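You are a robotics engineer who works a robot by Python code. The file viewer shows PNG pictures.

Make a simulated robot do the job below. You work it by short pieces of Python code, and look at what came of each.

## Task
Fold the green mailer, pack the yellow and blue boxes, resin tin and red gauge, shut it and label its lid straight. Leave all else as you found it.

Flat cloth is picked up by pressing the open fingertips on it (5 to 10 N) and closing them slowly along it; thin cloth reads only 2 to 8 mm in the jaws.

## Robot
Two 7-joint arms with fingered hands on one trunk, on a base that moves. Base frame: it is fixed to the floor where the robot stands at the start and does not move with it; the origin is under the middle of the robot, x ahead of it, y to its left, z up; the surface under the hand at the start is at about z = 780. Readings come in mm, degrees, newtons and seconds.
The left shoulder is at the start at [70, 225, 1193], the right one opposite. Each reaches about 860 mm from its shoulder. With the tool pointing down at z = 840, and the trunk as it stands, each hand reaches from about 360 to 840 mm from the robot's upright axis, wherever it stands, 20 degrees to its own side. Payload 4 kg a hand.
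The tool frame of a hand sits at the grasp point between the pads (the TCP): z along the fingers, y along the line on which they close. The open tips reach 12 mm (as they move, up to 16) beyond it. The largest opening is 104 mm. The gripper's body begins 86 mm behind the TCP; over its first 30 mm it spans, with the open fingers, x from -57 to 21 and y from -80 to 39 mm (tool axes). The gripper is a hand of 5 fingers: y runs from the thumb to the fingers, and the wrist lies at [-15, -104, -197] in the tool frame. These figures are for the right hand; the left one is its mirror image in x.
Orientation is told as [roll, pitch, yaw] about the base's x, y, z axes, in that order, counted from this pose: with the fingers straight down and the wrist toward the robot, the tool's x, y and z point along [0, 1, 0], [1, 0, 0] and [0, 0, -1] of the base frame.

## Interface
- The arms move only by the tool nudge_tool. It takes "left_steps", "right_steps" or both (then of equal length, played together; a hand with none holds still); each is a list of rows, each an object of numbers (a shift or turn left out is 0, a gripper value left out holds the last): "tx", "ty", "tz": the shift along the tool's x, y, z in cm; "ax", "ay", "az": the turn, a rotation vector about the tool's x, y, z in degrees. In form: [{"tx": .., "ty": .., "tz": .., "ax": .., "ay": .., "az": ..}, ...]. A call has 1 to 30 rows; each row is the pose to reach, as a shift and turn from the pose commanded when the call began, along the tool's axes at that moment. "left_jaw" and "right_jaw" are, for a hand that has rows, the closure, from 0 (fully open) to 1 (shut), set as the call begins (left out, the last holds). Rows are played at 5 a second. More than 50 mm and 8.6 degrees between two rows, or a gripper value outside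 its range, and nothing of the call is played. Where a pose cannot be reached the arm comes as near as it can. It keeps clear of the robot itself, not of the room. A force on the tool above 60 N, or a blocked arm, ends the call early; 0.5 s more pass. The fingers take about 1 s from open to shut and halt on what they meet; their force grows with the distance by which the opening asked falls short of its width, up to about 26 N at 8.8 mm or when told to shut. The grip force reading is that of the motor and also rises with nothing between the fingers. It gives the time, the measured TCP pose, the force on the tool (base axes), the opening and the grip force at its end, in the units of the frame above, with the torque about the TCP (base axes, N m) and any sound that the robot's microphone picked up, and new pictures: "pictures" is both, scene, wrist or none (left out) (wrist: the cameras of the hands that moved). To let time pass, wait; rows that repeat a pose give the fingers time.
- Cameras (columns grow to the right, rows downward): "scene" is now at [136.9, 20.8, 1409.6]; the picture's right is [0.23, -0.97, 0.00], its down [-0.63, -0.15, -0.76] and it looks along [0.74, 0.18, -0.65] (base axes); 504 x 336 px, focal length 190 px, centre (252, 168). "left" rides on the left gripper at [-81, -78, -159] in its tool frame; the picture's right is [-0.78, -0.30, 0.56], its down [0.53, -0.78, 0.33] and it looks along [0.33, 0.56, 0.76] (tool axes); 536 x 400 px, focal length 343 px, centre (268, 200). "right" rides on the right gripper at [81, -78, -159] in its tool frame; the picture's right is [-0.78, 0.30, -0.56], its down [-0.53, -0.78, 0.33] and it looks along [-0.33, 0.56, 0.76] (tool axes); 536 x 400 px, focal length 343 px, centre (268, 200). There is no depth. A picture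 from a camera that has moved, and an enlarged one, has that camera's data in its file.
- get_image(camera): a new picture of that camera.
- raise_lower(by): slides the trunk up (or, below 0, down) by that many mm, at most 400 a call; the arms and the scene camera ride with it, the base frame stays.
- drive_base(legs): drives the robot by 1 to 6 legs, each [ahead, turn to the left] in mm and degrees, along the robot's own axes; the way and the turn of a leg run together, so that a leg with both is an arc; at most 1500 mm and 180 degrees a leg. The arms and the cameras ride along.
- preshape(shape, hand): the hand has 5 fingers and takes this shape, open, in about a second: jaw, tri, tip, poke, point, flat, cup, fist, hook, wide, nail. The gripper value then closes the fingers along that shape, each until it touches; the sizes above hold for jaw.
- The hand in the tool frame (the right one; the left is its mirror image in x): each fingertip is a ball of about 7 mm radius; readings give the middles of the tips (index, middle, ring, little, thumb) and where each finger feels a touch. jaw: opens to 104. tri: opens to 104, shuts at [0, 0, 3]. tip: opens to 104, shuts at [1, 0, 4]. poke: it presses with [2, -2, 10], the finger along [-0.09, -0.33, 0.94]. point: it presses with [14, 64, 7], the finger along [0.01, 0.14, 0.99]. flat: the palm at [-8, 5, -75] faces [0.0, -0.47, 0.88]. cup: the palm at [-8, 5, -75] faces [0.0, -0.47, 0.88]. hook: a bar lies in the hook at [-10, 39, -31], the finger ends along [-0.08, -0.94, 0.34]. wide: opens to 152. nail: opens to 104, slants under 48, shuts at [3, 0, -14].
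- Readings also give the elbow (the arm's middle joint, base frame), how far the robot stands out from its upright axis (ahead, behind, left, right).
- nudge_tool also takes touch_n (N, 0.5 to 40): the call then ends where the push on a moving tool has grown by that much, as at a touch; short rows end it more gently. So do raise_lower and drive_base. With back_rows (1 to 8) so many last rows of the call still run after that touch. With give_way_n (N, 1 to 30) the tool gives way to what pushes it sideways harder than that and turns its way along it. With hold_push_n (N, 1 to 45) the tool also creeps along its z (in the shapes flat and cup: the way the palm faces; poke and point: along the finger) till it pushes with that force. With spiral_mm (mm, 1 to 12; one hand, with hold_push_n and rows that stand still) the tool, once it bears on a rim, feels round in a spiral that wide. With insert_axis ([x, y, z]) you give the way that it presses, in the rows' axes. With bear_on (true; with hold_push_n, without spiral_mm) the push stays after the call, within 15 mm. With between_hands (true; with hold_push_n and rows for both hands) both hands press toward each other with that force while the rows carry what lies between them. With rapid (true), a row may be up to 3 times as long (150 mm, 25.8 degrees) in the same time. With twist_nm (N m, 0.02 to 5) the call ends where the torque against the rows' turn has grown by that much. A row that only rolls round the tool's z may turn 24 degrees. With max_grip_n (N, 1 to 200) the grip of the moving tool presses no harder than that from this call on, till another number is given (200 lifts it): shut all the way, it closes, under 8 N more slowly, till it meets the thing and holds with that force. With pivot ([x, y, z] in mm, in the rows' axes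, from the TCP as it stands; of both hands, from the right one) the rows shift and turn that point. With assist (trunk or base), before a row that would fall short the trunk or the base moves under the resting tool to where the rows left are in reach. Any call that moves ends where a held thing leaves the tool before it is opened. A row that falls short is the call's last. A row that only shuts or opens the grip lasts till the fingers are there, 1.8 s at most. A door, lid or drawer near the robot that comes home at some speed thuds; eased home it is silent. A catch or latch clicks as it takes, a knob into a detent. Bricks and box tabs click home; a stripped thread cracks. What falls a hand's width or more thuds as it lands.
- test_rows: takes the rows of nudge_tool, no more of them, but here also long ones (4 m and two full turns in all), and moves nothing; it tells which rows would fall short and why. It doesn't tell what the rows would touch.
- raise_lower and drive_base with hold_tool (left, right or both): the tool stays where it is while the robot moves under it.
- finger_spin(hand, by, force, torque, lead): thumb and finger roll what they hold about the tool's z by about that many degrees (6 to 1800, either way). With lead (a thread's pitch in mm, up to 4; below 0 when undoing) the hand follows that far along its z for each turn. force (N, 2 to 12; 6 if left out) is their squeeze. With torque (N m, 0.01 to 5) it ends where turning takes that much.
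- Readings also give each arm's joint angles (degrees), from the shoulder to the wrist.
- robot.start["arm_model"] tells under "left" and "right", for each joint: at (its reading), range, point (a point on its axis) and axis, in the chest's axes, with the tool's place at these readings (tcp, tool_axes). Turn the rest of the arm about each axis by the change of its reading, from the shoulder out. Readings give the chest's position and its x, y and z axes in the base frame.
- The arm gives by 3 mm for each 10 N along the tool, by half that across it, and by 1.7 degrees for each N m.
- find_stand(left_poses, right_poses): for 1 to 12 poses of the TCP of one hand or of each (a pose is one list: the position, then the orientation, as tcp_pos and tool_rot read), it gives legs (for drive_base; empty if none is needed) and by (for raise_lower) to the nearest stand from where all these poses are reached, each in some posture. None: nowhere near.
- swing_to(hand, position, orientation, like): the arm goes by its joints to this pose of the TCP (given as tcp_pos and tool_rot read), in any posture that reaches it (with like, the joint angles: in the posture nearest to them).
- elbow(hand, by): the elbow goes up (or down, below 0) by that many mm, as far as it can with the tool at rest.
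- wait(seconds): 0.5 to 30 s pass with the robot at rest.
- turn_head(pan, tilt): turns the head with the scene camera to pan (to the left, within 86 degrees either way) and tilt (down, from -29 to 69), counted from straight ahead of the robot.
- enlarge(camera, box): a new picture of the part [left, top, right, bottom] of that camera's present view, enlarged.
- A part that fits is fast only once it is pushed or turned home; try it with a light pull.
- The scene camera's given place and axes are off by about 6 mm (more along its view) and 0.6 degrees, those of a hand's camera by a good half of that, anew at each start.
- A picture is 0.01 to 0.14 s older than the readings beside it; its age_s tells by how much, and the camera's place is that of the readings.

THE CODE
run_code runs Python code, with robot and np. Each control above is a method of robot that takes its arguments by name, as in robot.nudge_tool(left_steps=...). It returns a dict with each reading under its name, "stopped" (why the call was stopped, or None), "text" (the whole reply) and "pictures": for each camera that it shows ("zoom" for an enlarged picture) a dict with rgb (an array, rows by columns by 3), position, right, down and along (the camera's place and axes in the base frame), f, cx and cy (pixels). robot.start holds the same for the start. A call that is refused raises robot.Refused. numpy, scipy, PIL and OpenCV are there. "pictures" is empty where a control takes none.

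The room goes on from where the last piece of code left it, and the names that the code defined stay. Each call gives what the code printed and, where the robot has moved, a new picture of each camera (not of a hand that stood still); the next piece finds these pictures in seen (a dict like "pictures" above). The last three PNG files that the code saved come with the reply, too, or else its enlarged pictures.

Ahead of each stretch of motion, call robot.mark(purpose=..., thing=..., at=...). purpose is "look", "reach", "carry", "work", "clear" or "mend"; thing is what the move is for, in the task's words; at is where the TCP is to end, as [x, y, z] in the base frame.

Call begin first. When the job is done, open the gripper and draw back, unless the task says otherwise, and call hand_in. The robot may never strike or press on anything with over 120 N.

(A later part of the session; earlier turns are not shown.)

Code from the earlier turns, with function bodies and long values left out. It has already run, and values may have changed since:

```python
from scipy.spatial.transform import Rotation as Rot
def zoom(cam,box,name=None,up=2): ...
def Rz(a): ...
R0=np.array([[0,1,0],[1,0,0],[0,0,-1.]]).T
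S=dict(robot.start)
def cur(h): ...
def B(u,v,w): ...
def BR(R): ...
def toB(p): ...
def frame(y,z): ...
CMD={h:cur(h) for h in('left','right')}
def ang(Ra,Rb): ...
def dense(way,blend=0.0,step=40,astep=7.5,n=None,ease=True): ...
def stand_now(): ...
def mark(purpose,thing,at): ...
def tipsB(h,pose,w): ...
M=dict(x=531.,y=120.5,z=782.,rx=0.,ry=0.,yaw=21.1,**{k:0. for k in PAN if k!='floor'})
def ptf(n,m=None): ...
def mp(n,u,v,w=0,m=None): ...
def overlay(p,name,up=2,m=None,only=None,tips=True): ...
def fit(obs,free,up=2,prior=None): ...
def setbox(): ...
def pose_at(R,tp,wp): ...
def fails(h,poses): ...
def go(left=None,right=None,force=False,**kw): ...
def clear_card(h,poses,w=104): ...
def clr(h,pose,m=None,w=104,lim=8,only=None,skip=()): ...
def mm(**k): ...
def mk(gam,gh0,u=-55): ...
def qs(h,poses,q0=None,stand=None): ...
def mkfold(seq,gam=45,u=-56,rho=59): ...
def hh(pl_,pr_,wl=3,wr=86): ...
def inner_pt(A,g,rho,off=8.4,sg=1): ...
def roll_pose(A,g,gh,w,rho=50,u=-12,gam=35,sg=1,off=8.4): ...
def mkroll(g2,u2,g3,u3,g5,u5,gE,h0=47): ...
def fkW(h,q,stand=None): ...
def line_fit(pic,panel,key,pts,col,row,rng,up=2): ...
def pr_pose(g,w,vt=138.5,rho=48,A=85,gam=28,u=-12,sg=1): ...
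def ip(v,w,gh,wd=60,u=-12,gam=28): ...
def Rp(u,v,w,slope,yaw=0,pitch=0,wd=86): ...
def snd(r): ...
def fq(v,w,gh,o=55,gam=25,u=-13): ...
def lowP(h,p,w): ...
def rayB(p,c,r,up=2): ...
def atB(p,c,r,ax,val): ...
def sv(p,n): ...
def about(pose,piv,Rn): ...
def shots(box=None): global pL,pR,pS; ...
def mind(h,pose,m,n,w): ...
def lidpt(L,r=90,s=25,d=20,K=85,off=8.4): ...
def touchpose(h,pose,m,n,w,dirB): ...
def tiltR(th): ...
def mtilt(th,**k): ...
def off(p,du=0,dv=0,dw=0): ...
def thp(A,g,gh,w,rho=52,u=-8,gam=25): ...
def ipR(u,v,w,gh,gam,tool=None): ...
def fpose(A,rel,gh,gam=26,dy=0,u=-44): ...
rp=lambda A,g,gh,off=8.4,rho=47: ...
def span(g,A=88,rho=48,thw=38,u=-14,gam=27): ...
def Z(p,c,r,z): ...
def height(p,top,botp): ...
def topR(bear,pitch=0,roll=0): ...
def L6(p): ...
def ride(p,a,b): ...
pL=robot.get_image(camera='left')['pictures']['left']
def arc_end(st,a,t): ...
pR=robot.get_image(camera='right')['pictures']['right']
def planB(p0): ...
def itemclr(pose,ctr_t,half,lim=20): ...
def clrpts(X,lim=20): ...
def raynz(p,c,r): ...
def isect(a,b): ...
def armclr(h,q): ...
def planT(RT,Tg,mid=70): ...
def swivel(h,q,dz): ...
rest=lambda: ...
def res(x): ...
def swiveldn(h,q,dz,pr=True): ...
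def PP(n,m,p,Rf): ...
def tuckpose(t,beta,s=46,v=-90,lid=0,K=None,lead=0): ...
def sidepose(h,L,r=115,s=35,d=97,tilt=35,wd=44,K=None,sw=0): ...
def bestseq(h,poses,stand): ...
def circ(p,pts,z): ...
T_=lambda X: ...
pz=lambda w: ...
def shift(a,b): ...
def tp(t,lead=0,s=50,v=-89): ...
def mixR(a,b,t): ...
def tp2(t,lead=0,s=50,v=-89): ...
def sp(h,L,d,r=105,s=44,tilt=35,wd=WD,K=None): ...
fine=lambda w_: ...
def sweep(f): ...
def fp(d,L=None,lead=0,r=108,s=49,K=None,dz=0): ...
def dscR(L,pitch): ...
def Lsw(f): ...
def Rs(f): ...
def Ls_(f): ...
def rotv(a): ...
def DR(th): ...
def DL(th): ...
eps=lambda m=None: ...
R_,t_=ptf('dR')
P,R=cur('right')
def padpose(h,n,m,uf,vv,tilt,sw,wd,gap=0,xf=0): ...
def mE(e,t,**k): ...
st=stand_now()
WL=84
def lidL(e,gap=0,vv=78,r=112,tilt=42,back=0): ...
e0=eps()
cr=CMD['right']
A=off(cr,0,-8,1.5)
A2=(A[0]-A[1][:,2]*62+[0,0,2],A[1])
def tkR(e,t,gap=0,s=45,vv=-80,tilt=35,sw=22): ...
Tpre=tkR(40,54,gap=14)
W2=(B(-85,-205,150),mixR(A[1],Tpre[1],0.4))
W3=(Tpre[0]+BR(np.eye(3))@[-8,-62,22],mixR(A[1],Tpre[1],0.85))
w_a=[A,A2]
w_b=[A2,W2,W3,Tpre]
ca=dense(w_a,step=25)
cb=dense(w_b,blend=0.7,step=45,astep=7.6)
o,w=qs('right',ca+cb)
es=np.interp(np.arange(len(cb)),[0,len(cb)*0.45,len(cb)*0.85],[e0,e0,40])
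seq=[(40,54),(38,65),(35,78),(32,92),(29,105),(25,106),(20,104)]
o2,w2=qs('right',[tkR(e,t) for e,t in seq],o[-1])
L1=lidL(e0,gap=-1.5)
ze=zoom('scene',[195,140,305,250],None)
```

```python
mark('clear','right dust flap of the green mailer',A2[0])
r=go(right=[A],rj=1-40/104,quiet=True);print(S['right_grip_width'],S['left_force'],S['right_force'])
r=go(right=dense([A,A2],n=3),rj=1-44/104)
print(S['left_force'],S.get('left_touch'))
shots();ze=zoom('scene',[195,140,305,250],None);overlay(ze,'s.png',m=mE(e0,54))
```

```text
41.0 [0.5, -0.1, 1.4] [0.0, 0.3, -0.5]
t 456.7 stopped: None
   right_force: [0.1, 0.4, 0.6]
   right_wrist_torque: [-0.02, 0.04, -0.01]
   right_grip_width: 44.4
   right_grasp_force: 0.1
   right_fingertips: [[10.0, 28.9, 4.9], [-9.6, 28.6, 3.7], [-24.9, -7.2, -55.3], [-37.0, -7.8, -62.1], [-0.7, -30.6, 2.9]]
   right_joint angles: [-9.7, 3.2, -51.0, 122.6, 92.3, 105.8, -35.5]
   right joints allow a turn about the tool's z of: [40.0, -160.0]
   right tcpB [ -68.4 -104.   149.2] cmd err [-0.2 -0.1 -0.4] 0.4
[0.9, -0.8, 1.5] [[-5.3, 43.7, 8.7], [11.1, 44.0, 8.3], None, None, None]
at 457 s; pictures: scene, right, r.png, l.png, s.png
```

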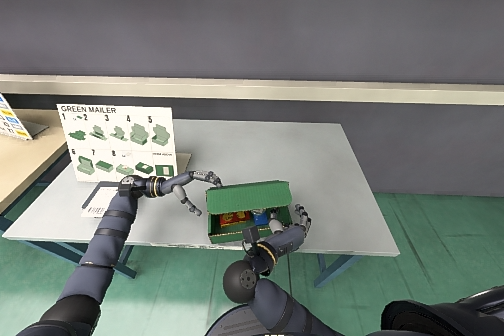

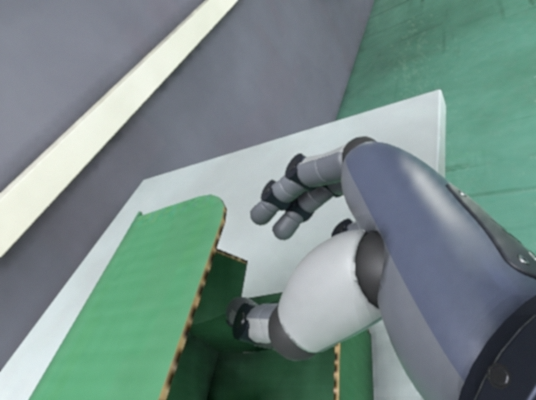

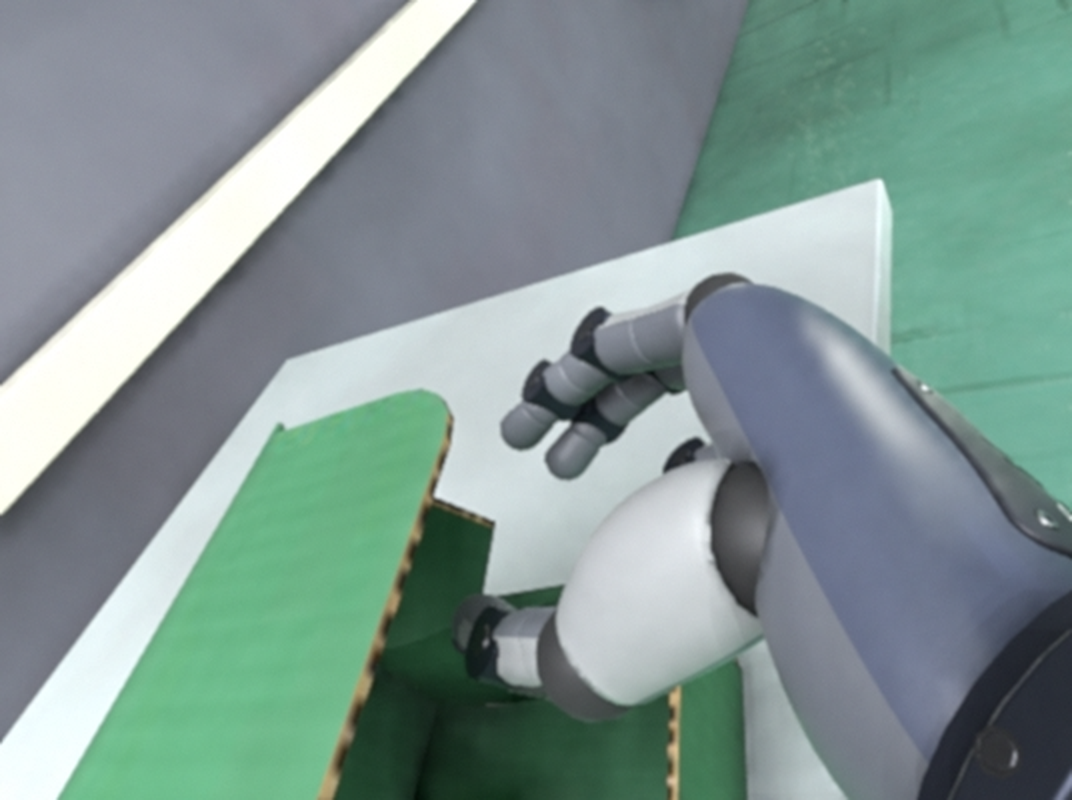

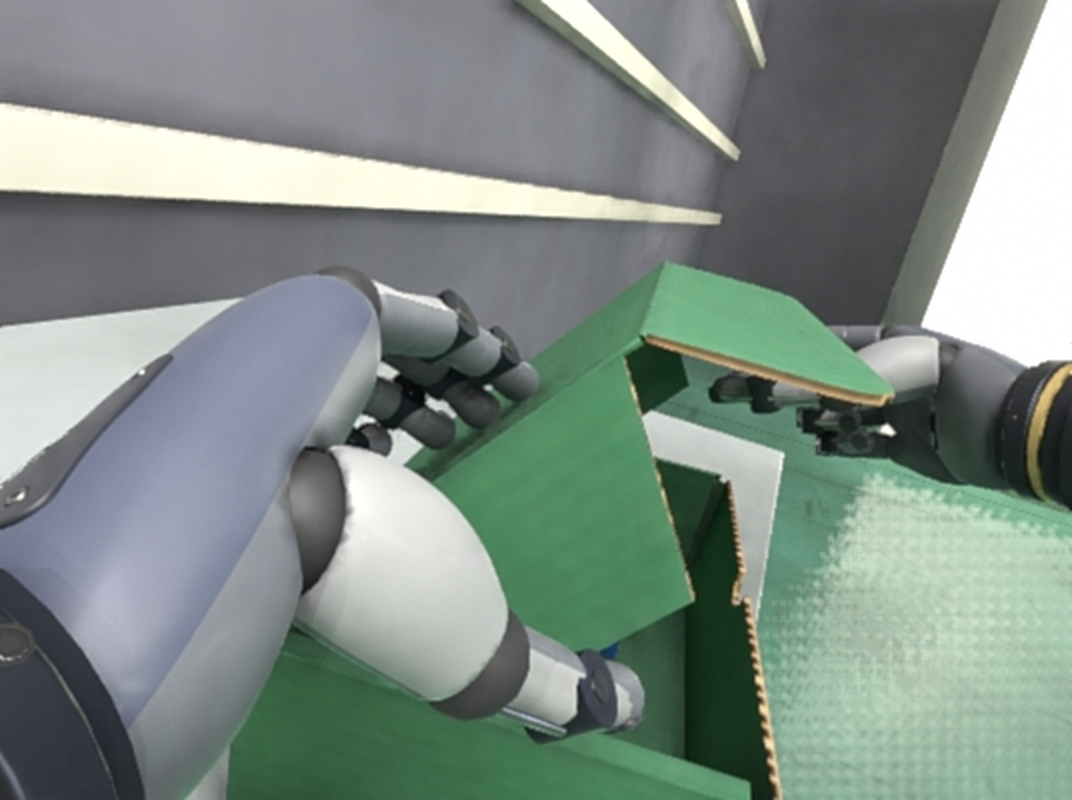

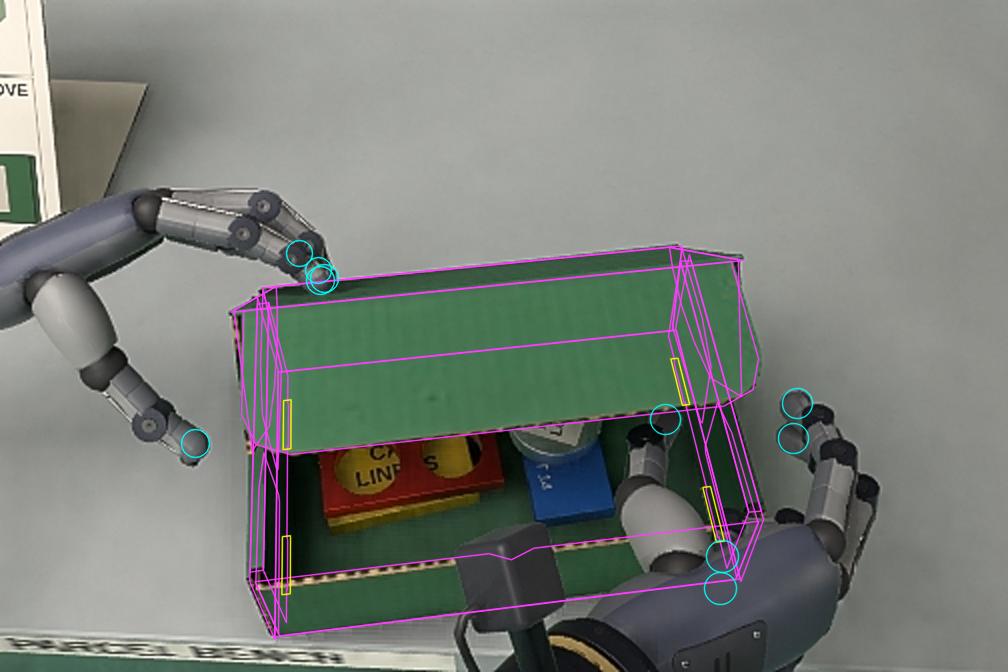

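```python
Tpre=tkR(40,54,gap=12)
w_b=[CMD['right'],W2,W3,Tpre]
cb=dense(w_b,blend=0.7,step=45,astep=8.0);nb=len(cb)
es=np.interp(np.arange(1,nb+1),[0,nb*0.45,nb*0.8],[e0,e0,40])
cl_=[lidL(e,gap=-1.5-(e0-e)*0.1,back=(e0-e)*0.25) for e in es]
print(nb,[x for x in [clr('right',p,mE(e,54),w=104,lim=10) for p,e in zip(cb,es)] if x],fails('right',cb),fails('left',cl_))
mark('reach','tuck flap of the green mailer',tkR(40,54)[0])
r=go(left=cl_,right=cb,rj=0.0)
shots();ze=zoom('scene',[195,140,305,250],None);overlay(ze,'s.png',m=mE(40,54))
```

```text
24 [] None None
t 462.5 stopped: None
   left_force: [1.4, -0.3, 1.5]
   left_wrist_torque: [-0.04, -0.03, 0.01]
   left_grip_width: 82.5
   left_grasp_force: 0.0
   left_fingertips: [[-6.0, 48.4, 4.1], [11.2, 49.2, 4.3], [26.8, 49.0, -0.8], [43.0, 47.5, -15.1], [-0.1, -49.9, 3.1]]
   left_touch: [[-5.1, 43.6, 7.4], -, -, -, -]
   left_joint angles: [21.6, 19.9, -16.7, 82.1, 109.7, -83.6, -41.5]
   right_force: [1.1, -0.1, 1.0]
   right_wrist_torque: [0.04, 0.05, -0.03]
   right_grip_width: 100.2
   right_grasp_force: 0.0
   right_fingertips: [[9.0, 57.2, 3.3], [-9.0, 58.4, 4.4], [-24.9, -7.2, -55.3], [-37.0, -7.8, -62.1], [0.1, -58.9, 1.5]]
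   right_touch: [-, -, [-24.5, 14.3, -29.6], -, -]
   right_joint angles: [39.9, 57.7, -58.5, 90.3, -26.7, 80.2, 64.3]
   left joints allow a turn about the tool's z of: [100.0, -240.0]
   right joints allow a turn about the tool's z of: [90.0, -250.0]
   left tcpB [ -6.7 114.  125.7] cmd err [0.3 0.3 1.1] 0.4
   right tcpB [ -48.8 -109.6  148.4] cmd err [-0.1  1.5 -1.1] 0.5
at 463 s; pictures: scene, right, left, r.png, l.png, s.png
```

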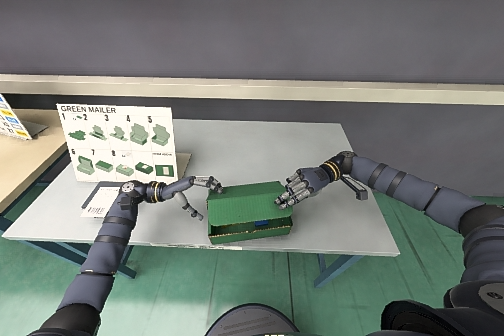

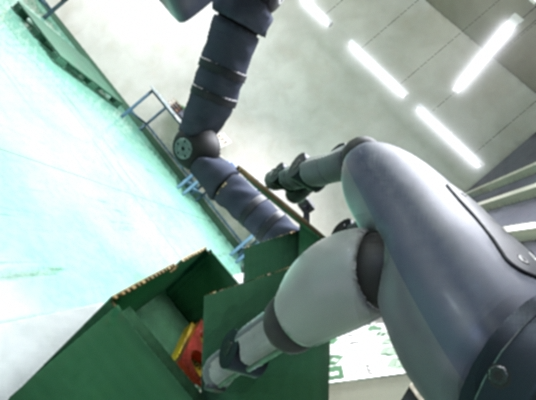

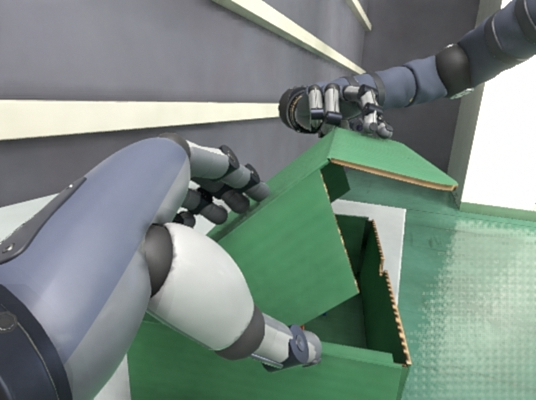

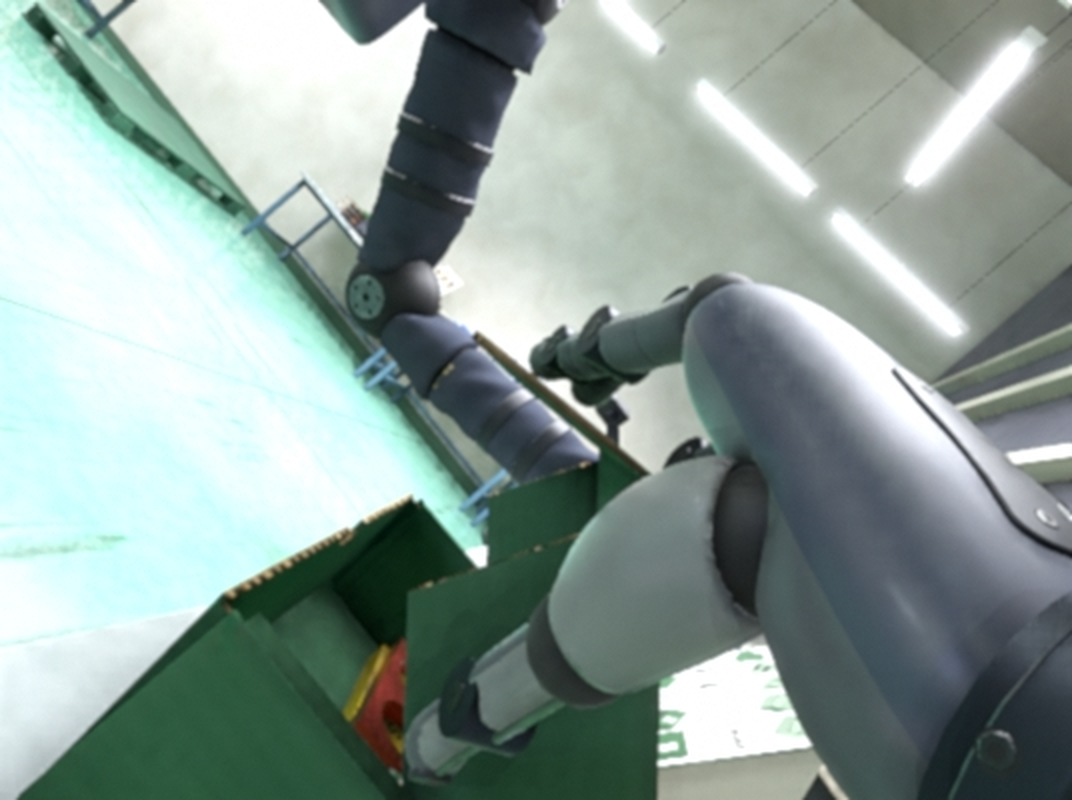

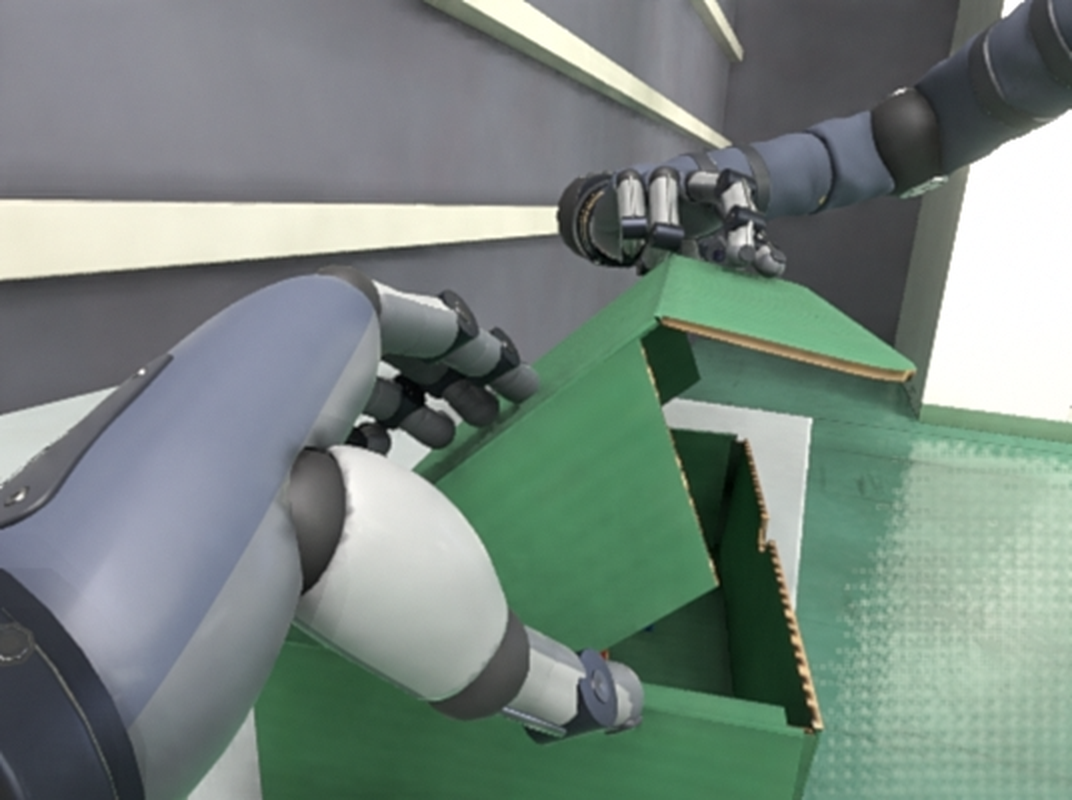

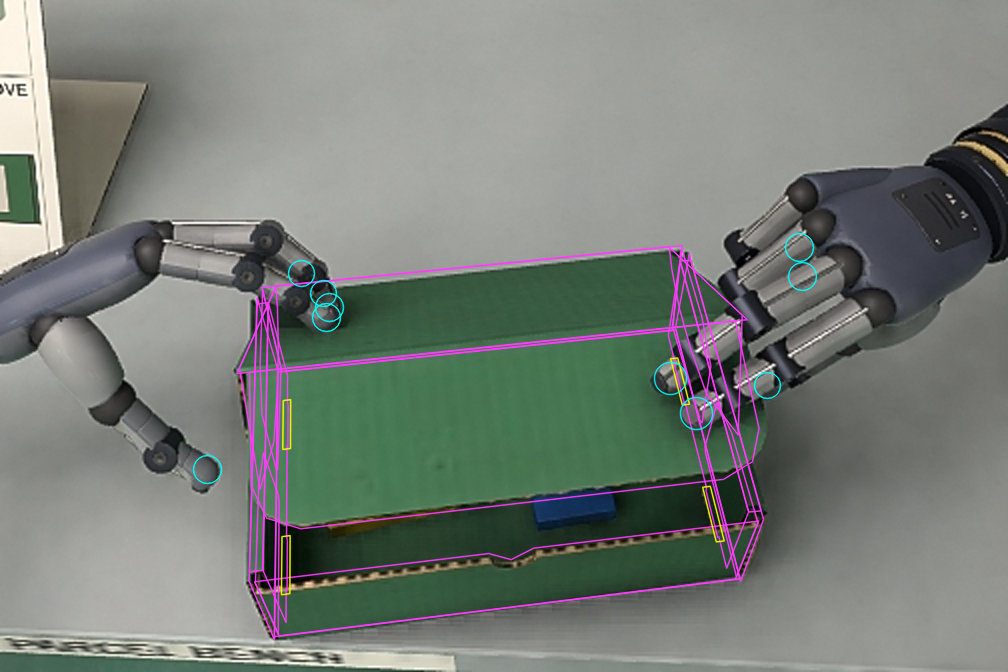

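```python
M.update(lid=180-M['K']-40,dL=89,dR=89,tuck=52)
fit([(ze,'F',(-158.5,123.5,0),252,590),(ze,'floor',(-81.5,123.5,-1.4),274,640),(ze,'F',(-158.5,-123.5,0),762,524),(ze,'floor',(-81.5,-123.5,-1.4),741,580),(ze,'lid',(318,115.5,-1.4),237,371),(ze,'K',(158.5,-123.5,-1.4),683,249),
     (ze,'tuck',(388,90,0),297,525),(ze,'tuck',(388,-90,0),728,473),
     (pL,'dL',(287.5,183,0),716,585),(pL,'dL',(310,115.5,0),643,342),(pL,'lid',(318,-115.5,-1.4),671,255),(pL,'lid',(318,115.5,0),660,320),(pL,'tuck',(388,90,0),913,374),(pL,'F',(-158.5,123.5,0),817,729),(pL,'F',(-158.5,-123.5,0),746,441),
     (pR,'dR',(287.5,-183,0),409,591),(pR,'F',(-158.5,-123.5,0),227,597),(pR,'F',(-158.5,123.5,0),412,498),(pR,'dL',(287.5,183,0),490,496),(pR,'tuck',(388,-90,0),476,335)],['x','y','yaw','K','lid','tuck','dL','dR','F'],prior={'K':0.2,'F':0.2})
setbox();print('eps',eps(),'hinge u',toB(mp('K',158.5,0)).round(1),'front top',toB(mp('F',-158.5,50,1.4)).round(1))
R_,t_=ptf('tuck');P,R=cur('right');print([((P+R@np.array(t)-t_)@R_).round(1) for t in S['right_fingertips']+[[-24.5,14.3,-29.6]]])
R_,t_=ptf('lid');P,R=cur('left');print([((P+R@np.array(t)-t_)@R_).round(1) for t in S['left_fingertips']])
overlay(pR,'r.png',only=['lid','tuck','F','dR','dL']);overlay(pL,'l.png',only=['lid','tuck','F','dR','dL'])
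```

```text
{'x': 504.1, 'y': 136.3, 'yaw': 22.4, 'K': 86.0, 'lid': 51.8, 'tuck': 52.8, 'dL': 92.6, 'dR': 87.0, 'F': 87.7} res mm [2.3 4.  0.2 2.2 1.5 0.2 1.4 0.9 1.1 1.9 2.9 0.9 2.6 5.2 1.4 2.2 1.9 2.9 1.7 0.2]
eps 42.21439794857513 hinge u [86.2 -0.  79. ] front top [-83.9  50.   77.7]
[array([364.4, -78.8, -10.2]), array([348.3, -70.7, -11.6]), array([ 300.6, -145.5,    4.3]), array([ 287.5, -146.6,    0. ]), array([ 325.1, -139.4,   81.1]), array([ 313.4, -114.6,    2.5])]
[array([264.6,  79.1,  -7.4]), array([247.4,  78.3,  -8.4]), array([231.9,  82.2, -12.2]), array([216. ,  93.7, -21.2]), array([256. , 145.6,  64.7])]
at 463 s; pictures: r.png, l.png
```

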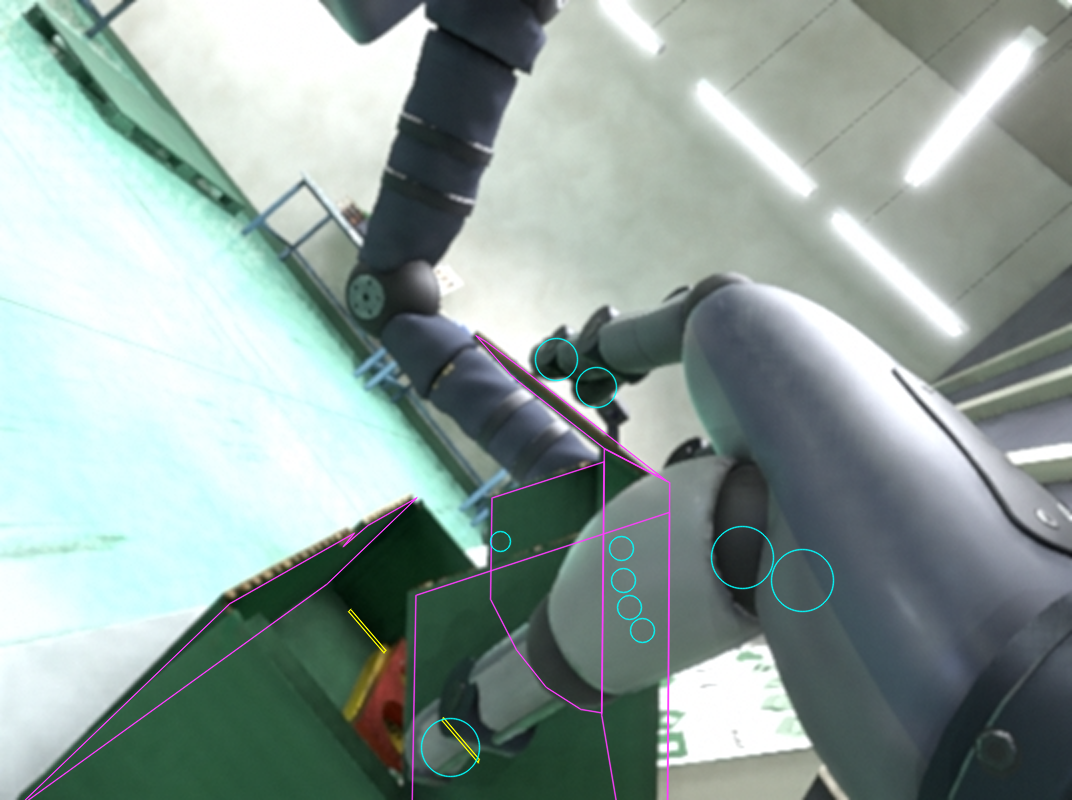

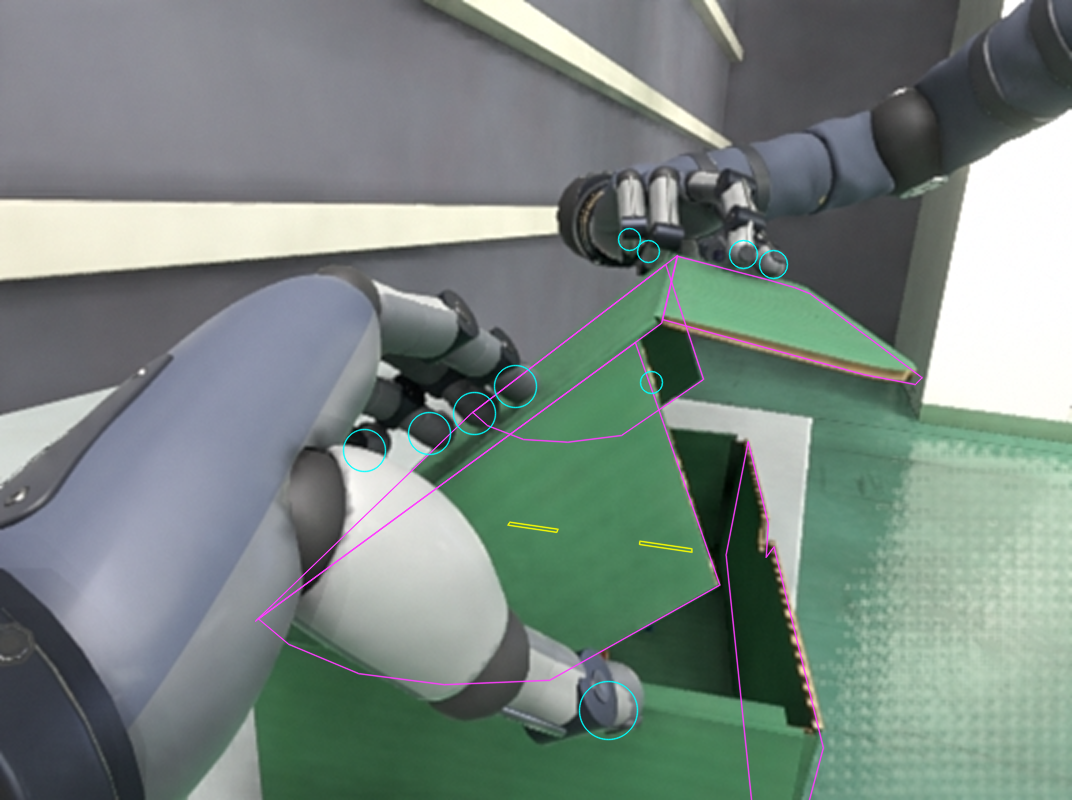

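```python
e1=eps();t1=M['tuck']
def tkR(e,t,gap=0,s=45,vv=-93,tilt=35,sw=20,K=None):
    m=mm(K=K or M['K'],tuck=t,dL=89,dR=89);m['lid']=180-m['K']-e
    return padpose('right','tuck',m,318+s,vv,tilt,sw,100,gap=gap,xf=9)
R1=tkR(e1,t1,gap=-2.0)
print(toB(R1[0]).round(1),toB(CMD['right'][0]).round(1),ang(R1[1],CMD['right'][1]))
Rs_=BR(Rz(-90-3)@R0)
ktop=toB(mp('K',158.5,0,-1.4))[0];print(ktop)
Ls1=pose_at(Rs_,[-6,57,4],B(ktop+8.5,-100,56))
print([x.round(1) for x in tipsB('left',Ls1,100)[[0,4]]],clr('left',Ls1,w=100,lim=12))
Lup=(CMD['left'][0]+ptf('lid')[0][:,2]*-28+BR(np.eye(3))[:,1]*6,CMD['left'][1])
wL=[CMD['left'],Lup,(B(75,75,165),mixR(Lup[1],Rs_,0.65)),(Ls1[0]+BR(np.eye(3))@[10,20,62],Rs_),off(Ls1,4,0,10),Ls1]
cL=dense(wL,blend=0.6,step=45,astep=7.8)
o,w=qs('left',cL)
for p,q in zip(cL,o): print(toB(p[0]).round(),q.round(),clr('left',p,w=100,lim=12),hh(p,R1,100,100),armclr('left',q),clear_card('left',[p],100))
print(w,fails('left',cL))
```

```text
[ -49.4 -123.8  143.1] [ -48.1 -110.3  149.5] 3.800574167247901
87.57456940266275
[array([  96.1, -100. ,   57. ]), array([108. ,  13.5,  58. ])] K:I1 0(156,-98) lid:I1 0(149,-98) dR:I1 10(149,-110)
[  8. 118. 138.] [ 25.  20. -17.  80. 110. -85. -41.]  I-R 163 172 dL [148]
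[ 22. 114. 148.] [ 29.  20. -19.  80. 107. -85. -41.]  I-L 161 171 dL [146]
[ 33. 106. 152.] [ 33.  19. -22.  79. 103. -86. -41.]  I-L 153 165 lid [144]
[ 44.  98. 155.] [ 38.  19. -25.  79.  99. -87. -42.]  I-L 147 159 lid [143]
[ 55.  90. 159.] [ 42.  18. -28.  79.  95. -87. -43.]  I-L 142 153 lid [144]
[ 66.  82. 162.] [ 46.  17. -31.  78.  91. -88. -44.]  I-L 139 148 lid [146]
[ 77.  67. 161.] [ 49.  15. -35.  77.  87. -88. -45.]  I-L 133 137 lid [149]
[ 90.  37. 149.] [ 53.  11. -40.  73.  81. -86. -47.]  I1-L 125 114 lid [156]
[103.   5. 134.] [ 56.   6. -45.  68.  75. -84. -49.]  I2-L 120 91 lid [173]
[112. -23. 114.] [ 57.   1. -48.  63.  71. -81. -51.]  I2-L 120 69 lid [193]
[110. -39.  79.] [ 56.  -1. -50.  59.  69. -77. -53.] K:I 6(156,-95) lid:I 6(145,-95) cam-L 119 42 lid [199]
[105. -43.  60.] [ 54.  -2. -51.  58.  68. -75. -55.] K:I1 0(156,-98) lid:I1 0(149,-98) dR:I1 10(149,-110) cam-L 110 29 lid [200]
0.022235993889870638 None
at 463 s; pictures: scene
```

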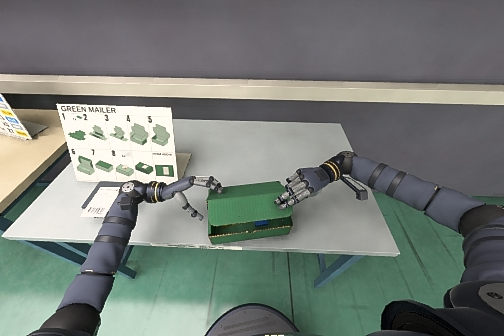

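```python
Rs_=BR(Rz(-90+2)@R0)
Ls1=pose_at(Rs_,[-6,57,4],B(ktop+9,-100,56))
print([x.round(1) for x in tipsB('left',Ls1,100)[[0,4]]],clr('left',Ls1,w=100,lim=12))
wL=[CMD['left'],Lup,(B(75,75,165),mixR(Lup[1],Rs_,0.65)),(Ls1[0]+BR(np.eye(3))@[12,20,62],Rs_),off(Ls1,5,0,10),Ls1]
cL=dense(wL,blend=0.6,step=45,astep=7.8)
print([x for x in [clr('left',p,w=100,lim=8) for p in cL] if x])
mark('work','tuck flap of the green mailer',tkR(20,108)[0])
r=go(right=[mixp for mixp in [(R1[0]+ptf('tuck')[0][:,2]*-4,mixR(CMD['right'][1],R1[1],0.7)),R1]])
mark('reach','rear wall of the green mailer',Ls1[0])
r=go(left=cL,lj=0.0)
print(S['right_force'],S.get('right_touch'))
shots();ze=zoom('scene',[195,140,305,250],None);overlay(ze,'s.png')
```

```text
[array([  96.6, -100. ,   57. ]), array([98.6, 14.1, 58. ])] K:I1 1(156,-98) lid:I1 1(148,-98) dR:I1 11(148,-109)
['K:I 8(157,-95) lid:I 8(145,-95)', 'K:I1 1(156,-98) lid:I1 1(148,-98)']
t 464.1 stopped: None
   right_force: [-0.8, 0.2, 0.2]
   right_wrist_torque: [0.02, 0.01, 0.04]
   right_grip_width: 101.3
   right_grasp_force: 0.0
   right_fingertips: [[8.0, 59.5, 1.6], [-9.0, 58.4, 4.4], [-24.9, -7.2, -55.3], [-37.0, -7.8, -62.1], [0.1, -58.9, 1.5]]
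   right_touch: [-, [-7.8, 53.6, 7.2], -, -, -]
   right_joint angles: [38.4, 58.3, -58.5, 88.0, -24.3, 81.6, 64.7]
   right joints allow a turn about the tool's z of: [90.0, -240.0]
   right tcpB [ -46.5 -121.9  141.2] cmd err [ 2.9  1.9 -1.9] 0.2
t 466.8 stopped: None
   left_force: [0.7, 1.1, 0.4]
   left_wrist_torque: [-0.04, -0.01, 0.04]
   left_grip_width: 102.4
   left_grasp_force: 0.1
   left_fingertips: [[-6.0, 53.8, 4.2], [11.1, 58.4, 4.1], [26.9, 60.1, -0.2], [43.1, 56.4, -18.7], [0.1, -59.0, 1.3]]
   left_touch: [[-14.4, 46.2, -16.0], -, -, -, -]
   left_joint angles: [51.9, -0.3, -50.8, 63.1, 64.8, -73.7, -47.5]
   left joints allow a turn about the tool's z of: [40.0, -100.0]
   left tcpB [100.3 -42.5  61.3] cmd err [-0.3  0.3  1.3] 0.0
[0.1, -0.9, 0.9] [None, [-9.3, 53.8, 6.6], None, None, None]
at 467 s; pictures: scene, right, left, r.png, l.png, s.png
```

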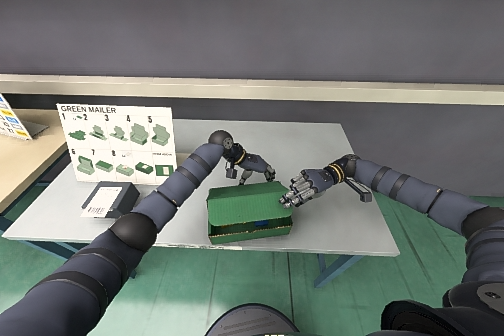

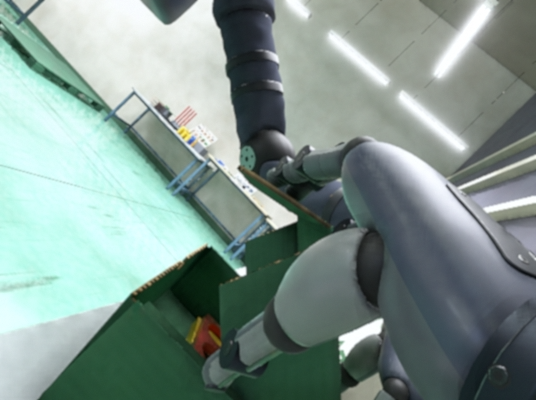

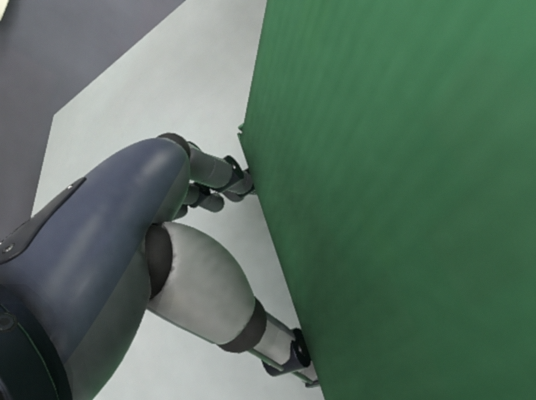

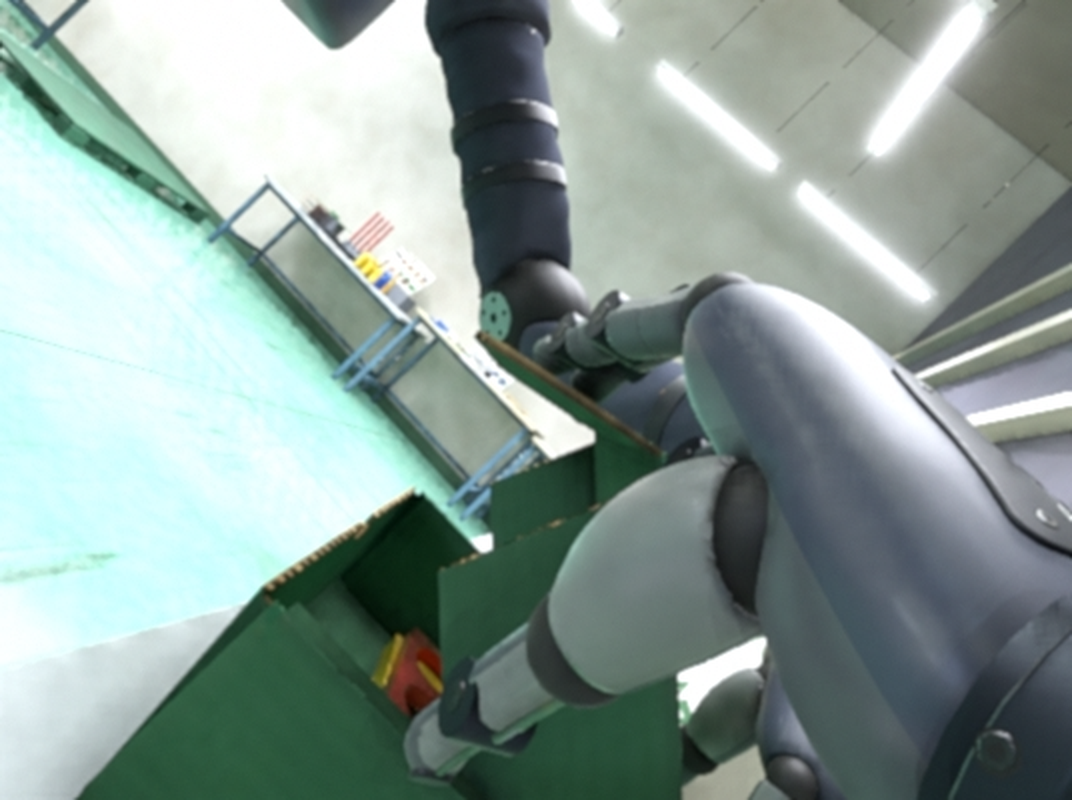

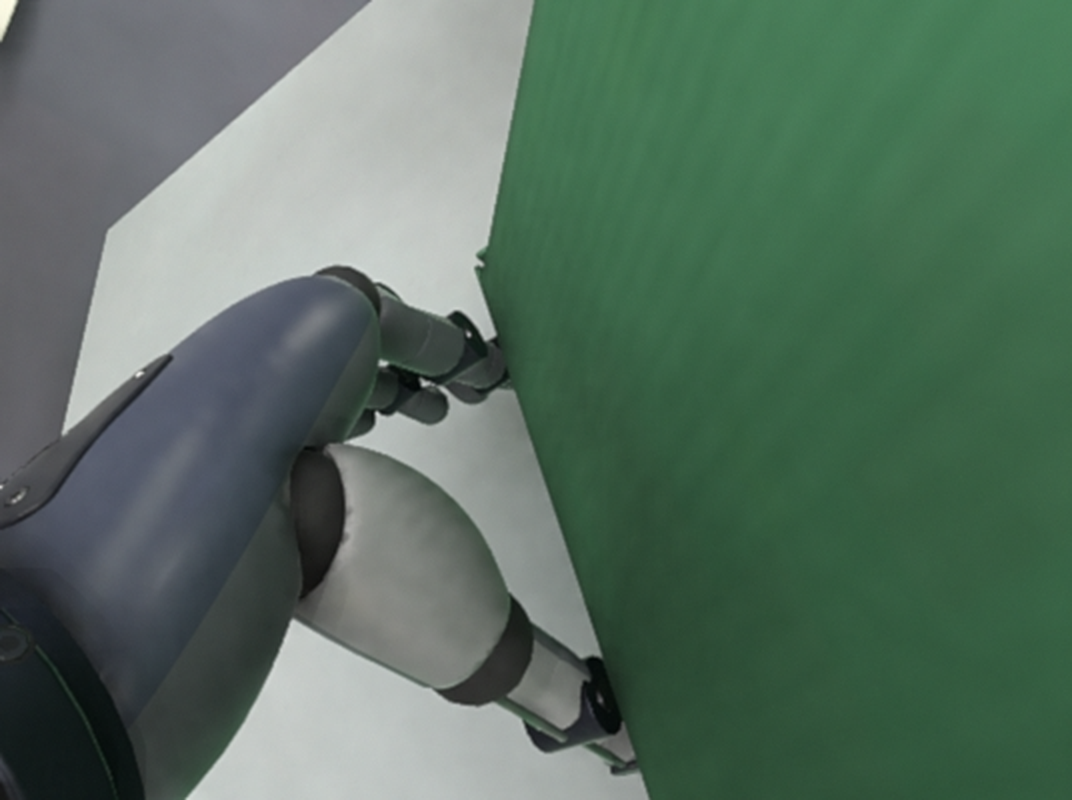

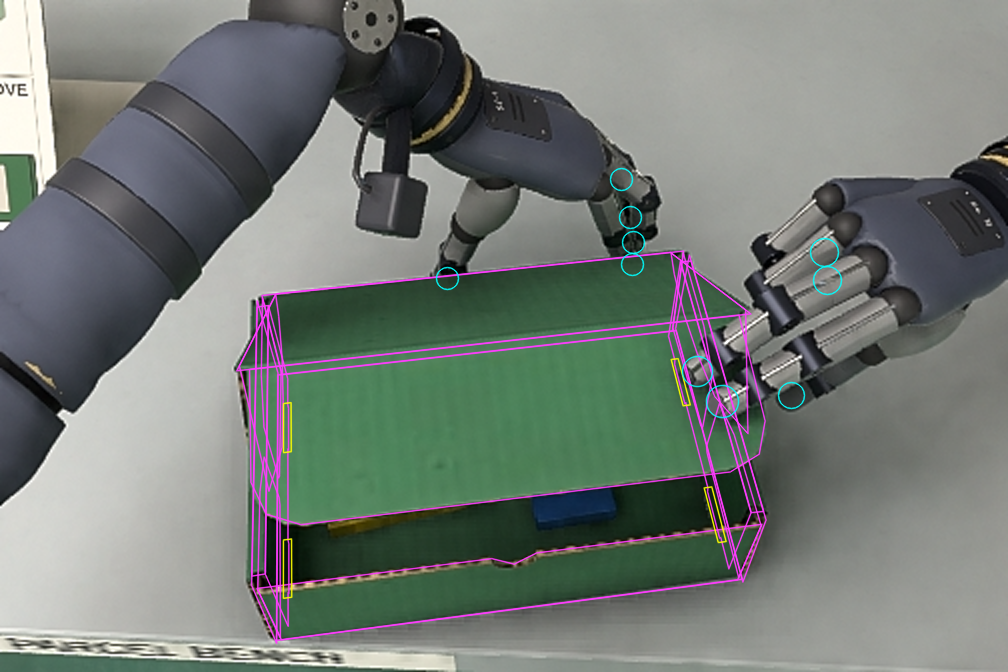

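```python
def tk(e,t,gap,lead):
    p=tkR(e,t,gap=gap);tip=p[0]+p[1]@[9,57,4];R=tkR(e,t+lead)[1]
    return pose_at(R,[9,57,4],tip)
seq=[(41.5,57,-2,2),(40.5,62,-2.5,4),(39.5,68,-3,6),(38.5,74,-3.5,6),(37.5,80,-4,6),(36.5,86,-4.5,5),(35.5,92,-5,4),(34.5,98,-5,2),(33,103,-5.5,0),(31.5,106,-6,0)]
ps=[tk(*x) for x in seq]
print([clr('right',p,mE(x[0],x[1]),w=100,lim=8,skip=('tuck','lid')) for p,x in zip(ps,seq)],toB(ps[-1][0]+ps[-1][1]@[81,-78,-159]).round())
mark('work','tuck flap of the green mailer',ps[-1][0])
r=go(right=ps[:5]);print(S['left_force'],S.get('left_touch'))
shots();ze=zoom('scene',[195,140,305,250],None);overlay(ze,'s.png',m=mE(37.5,80));overlay(pR,'r.png',m=mE(37.5,80),only=['lid','tuck','F'])
```

```text
['', '', '', '', '', '', '', '', '', ''] [ -47. -316.  118.]
Traceback (most recent call last):
  File "code305", line 8, in <module>
    r=go(right=ps[:5]);print(S['left_force'],S.get('left_touch'))
  File "code22", line 13, in go
    r=_go(left=left,right=right,**kw)
  File "code11", line 23, in go
    r=robot.nudge_tool(**a,**kw);upd(r)
Refused: row 3 steps farther than a row can; nothing moved
at 467 s; pictures: scene
```

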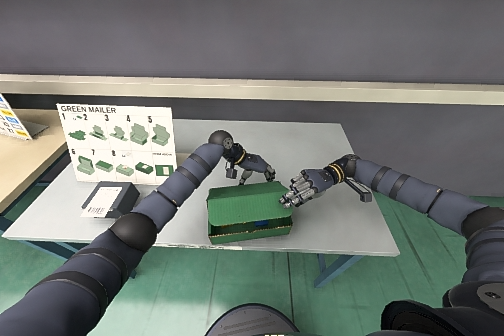

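```python
SQ=np.array([(42.2,53,-2,0)]+seq)
def sq(f): return [np.interp(f,np.arange(len(SQ)),SQ[:,k]) for k in range(4)]
ps1=[tk(*sq(f)) for f in np.linspace(0,5,7)[1:]]
r=go(right=ps1);print(S['left_force'],S.get('left_touch'))
shots();ze=zoom('scene',[195,140,305,250],None);overlay(ze,'s.png',m=mE(37.5,80));overlay(pR,'r.png',m=mE(37.5,80),only=['lid','tuck','F'])
```

```text
t 468.5 stopped: None
   right_force: [-1.1, -0.3, 2.5]
   right_wrist_torque: [0.08, 0.12, 0.04]
   right_grip_width: 100.1
   right_grasp_force: 0.1
   right_fingertips: [[8.3, 58.3, 2.8], [-8.7, 57.9, 4.2], [-24.9, -7.2, -55.3], [-37.0, -7.8, -62.1], [0.1, -58.9, 1.5]]
   right_touch: [[8.7, 53.5, 6.6], [-7.7, 52.6, 7.6], -, -, -]
   right_joint angles: [35.1, 63.7, -53.9, 97.5, -34.4, 71.7, 34.8]
   right joints allow a turn about the tool's z of: [260.0, -180.0]
   right tcpB [ -28.5 -122.4  133.3] cmd err [ 1.5  1.4 -0.7] 0.4
[1.6, -0.1, -0.5] [[-14.6, 54.5, -16.3], None, None, None, None]
at 469 s; pictures: scene, right, l.png, s.png, r.png
```

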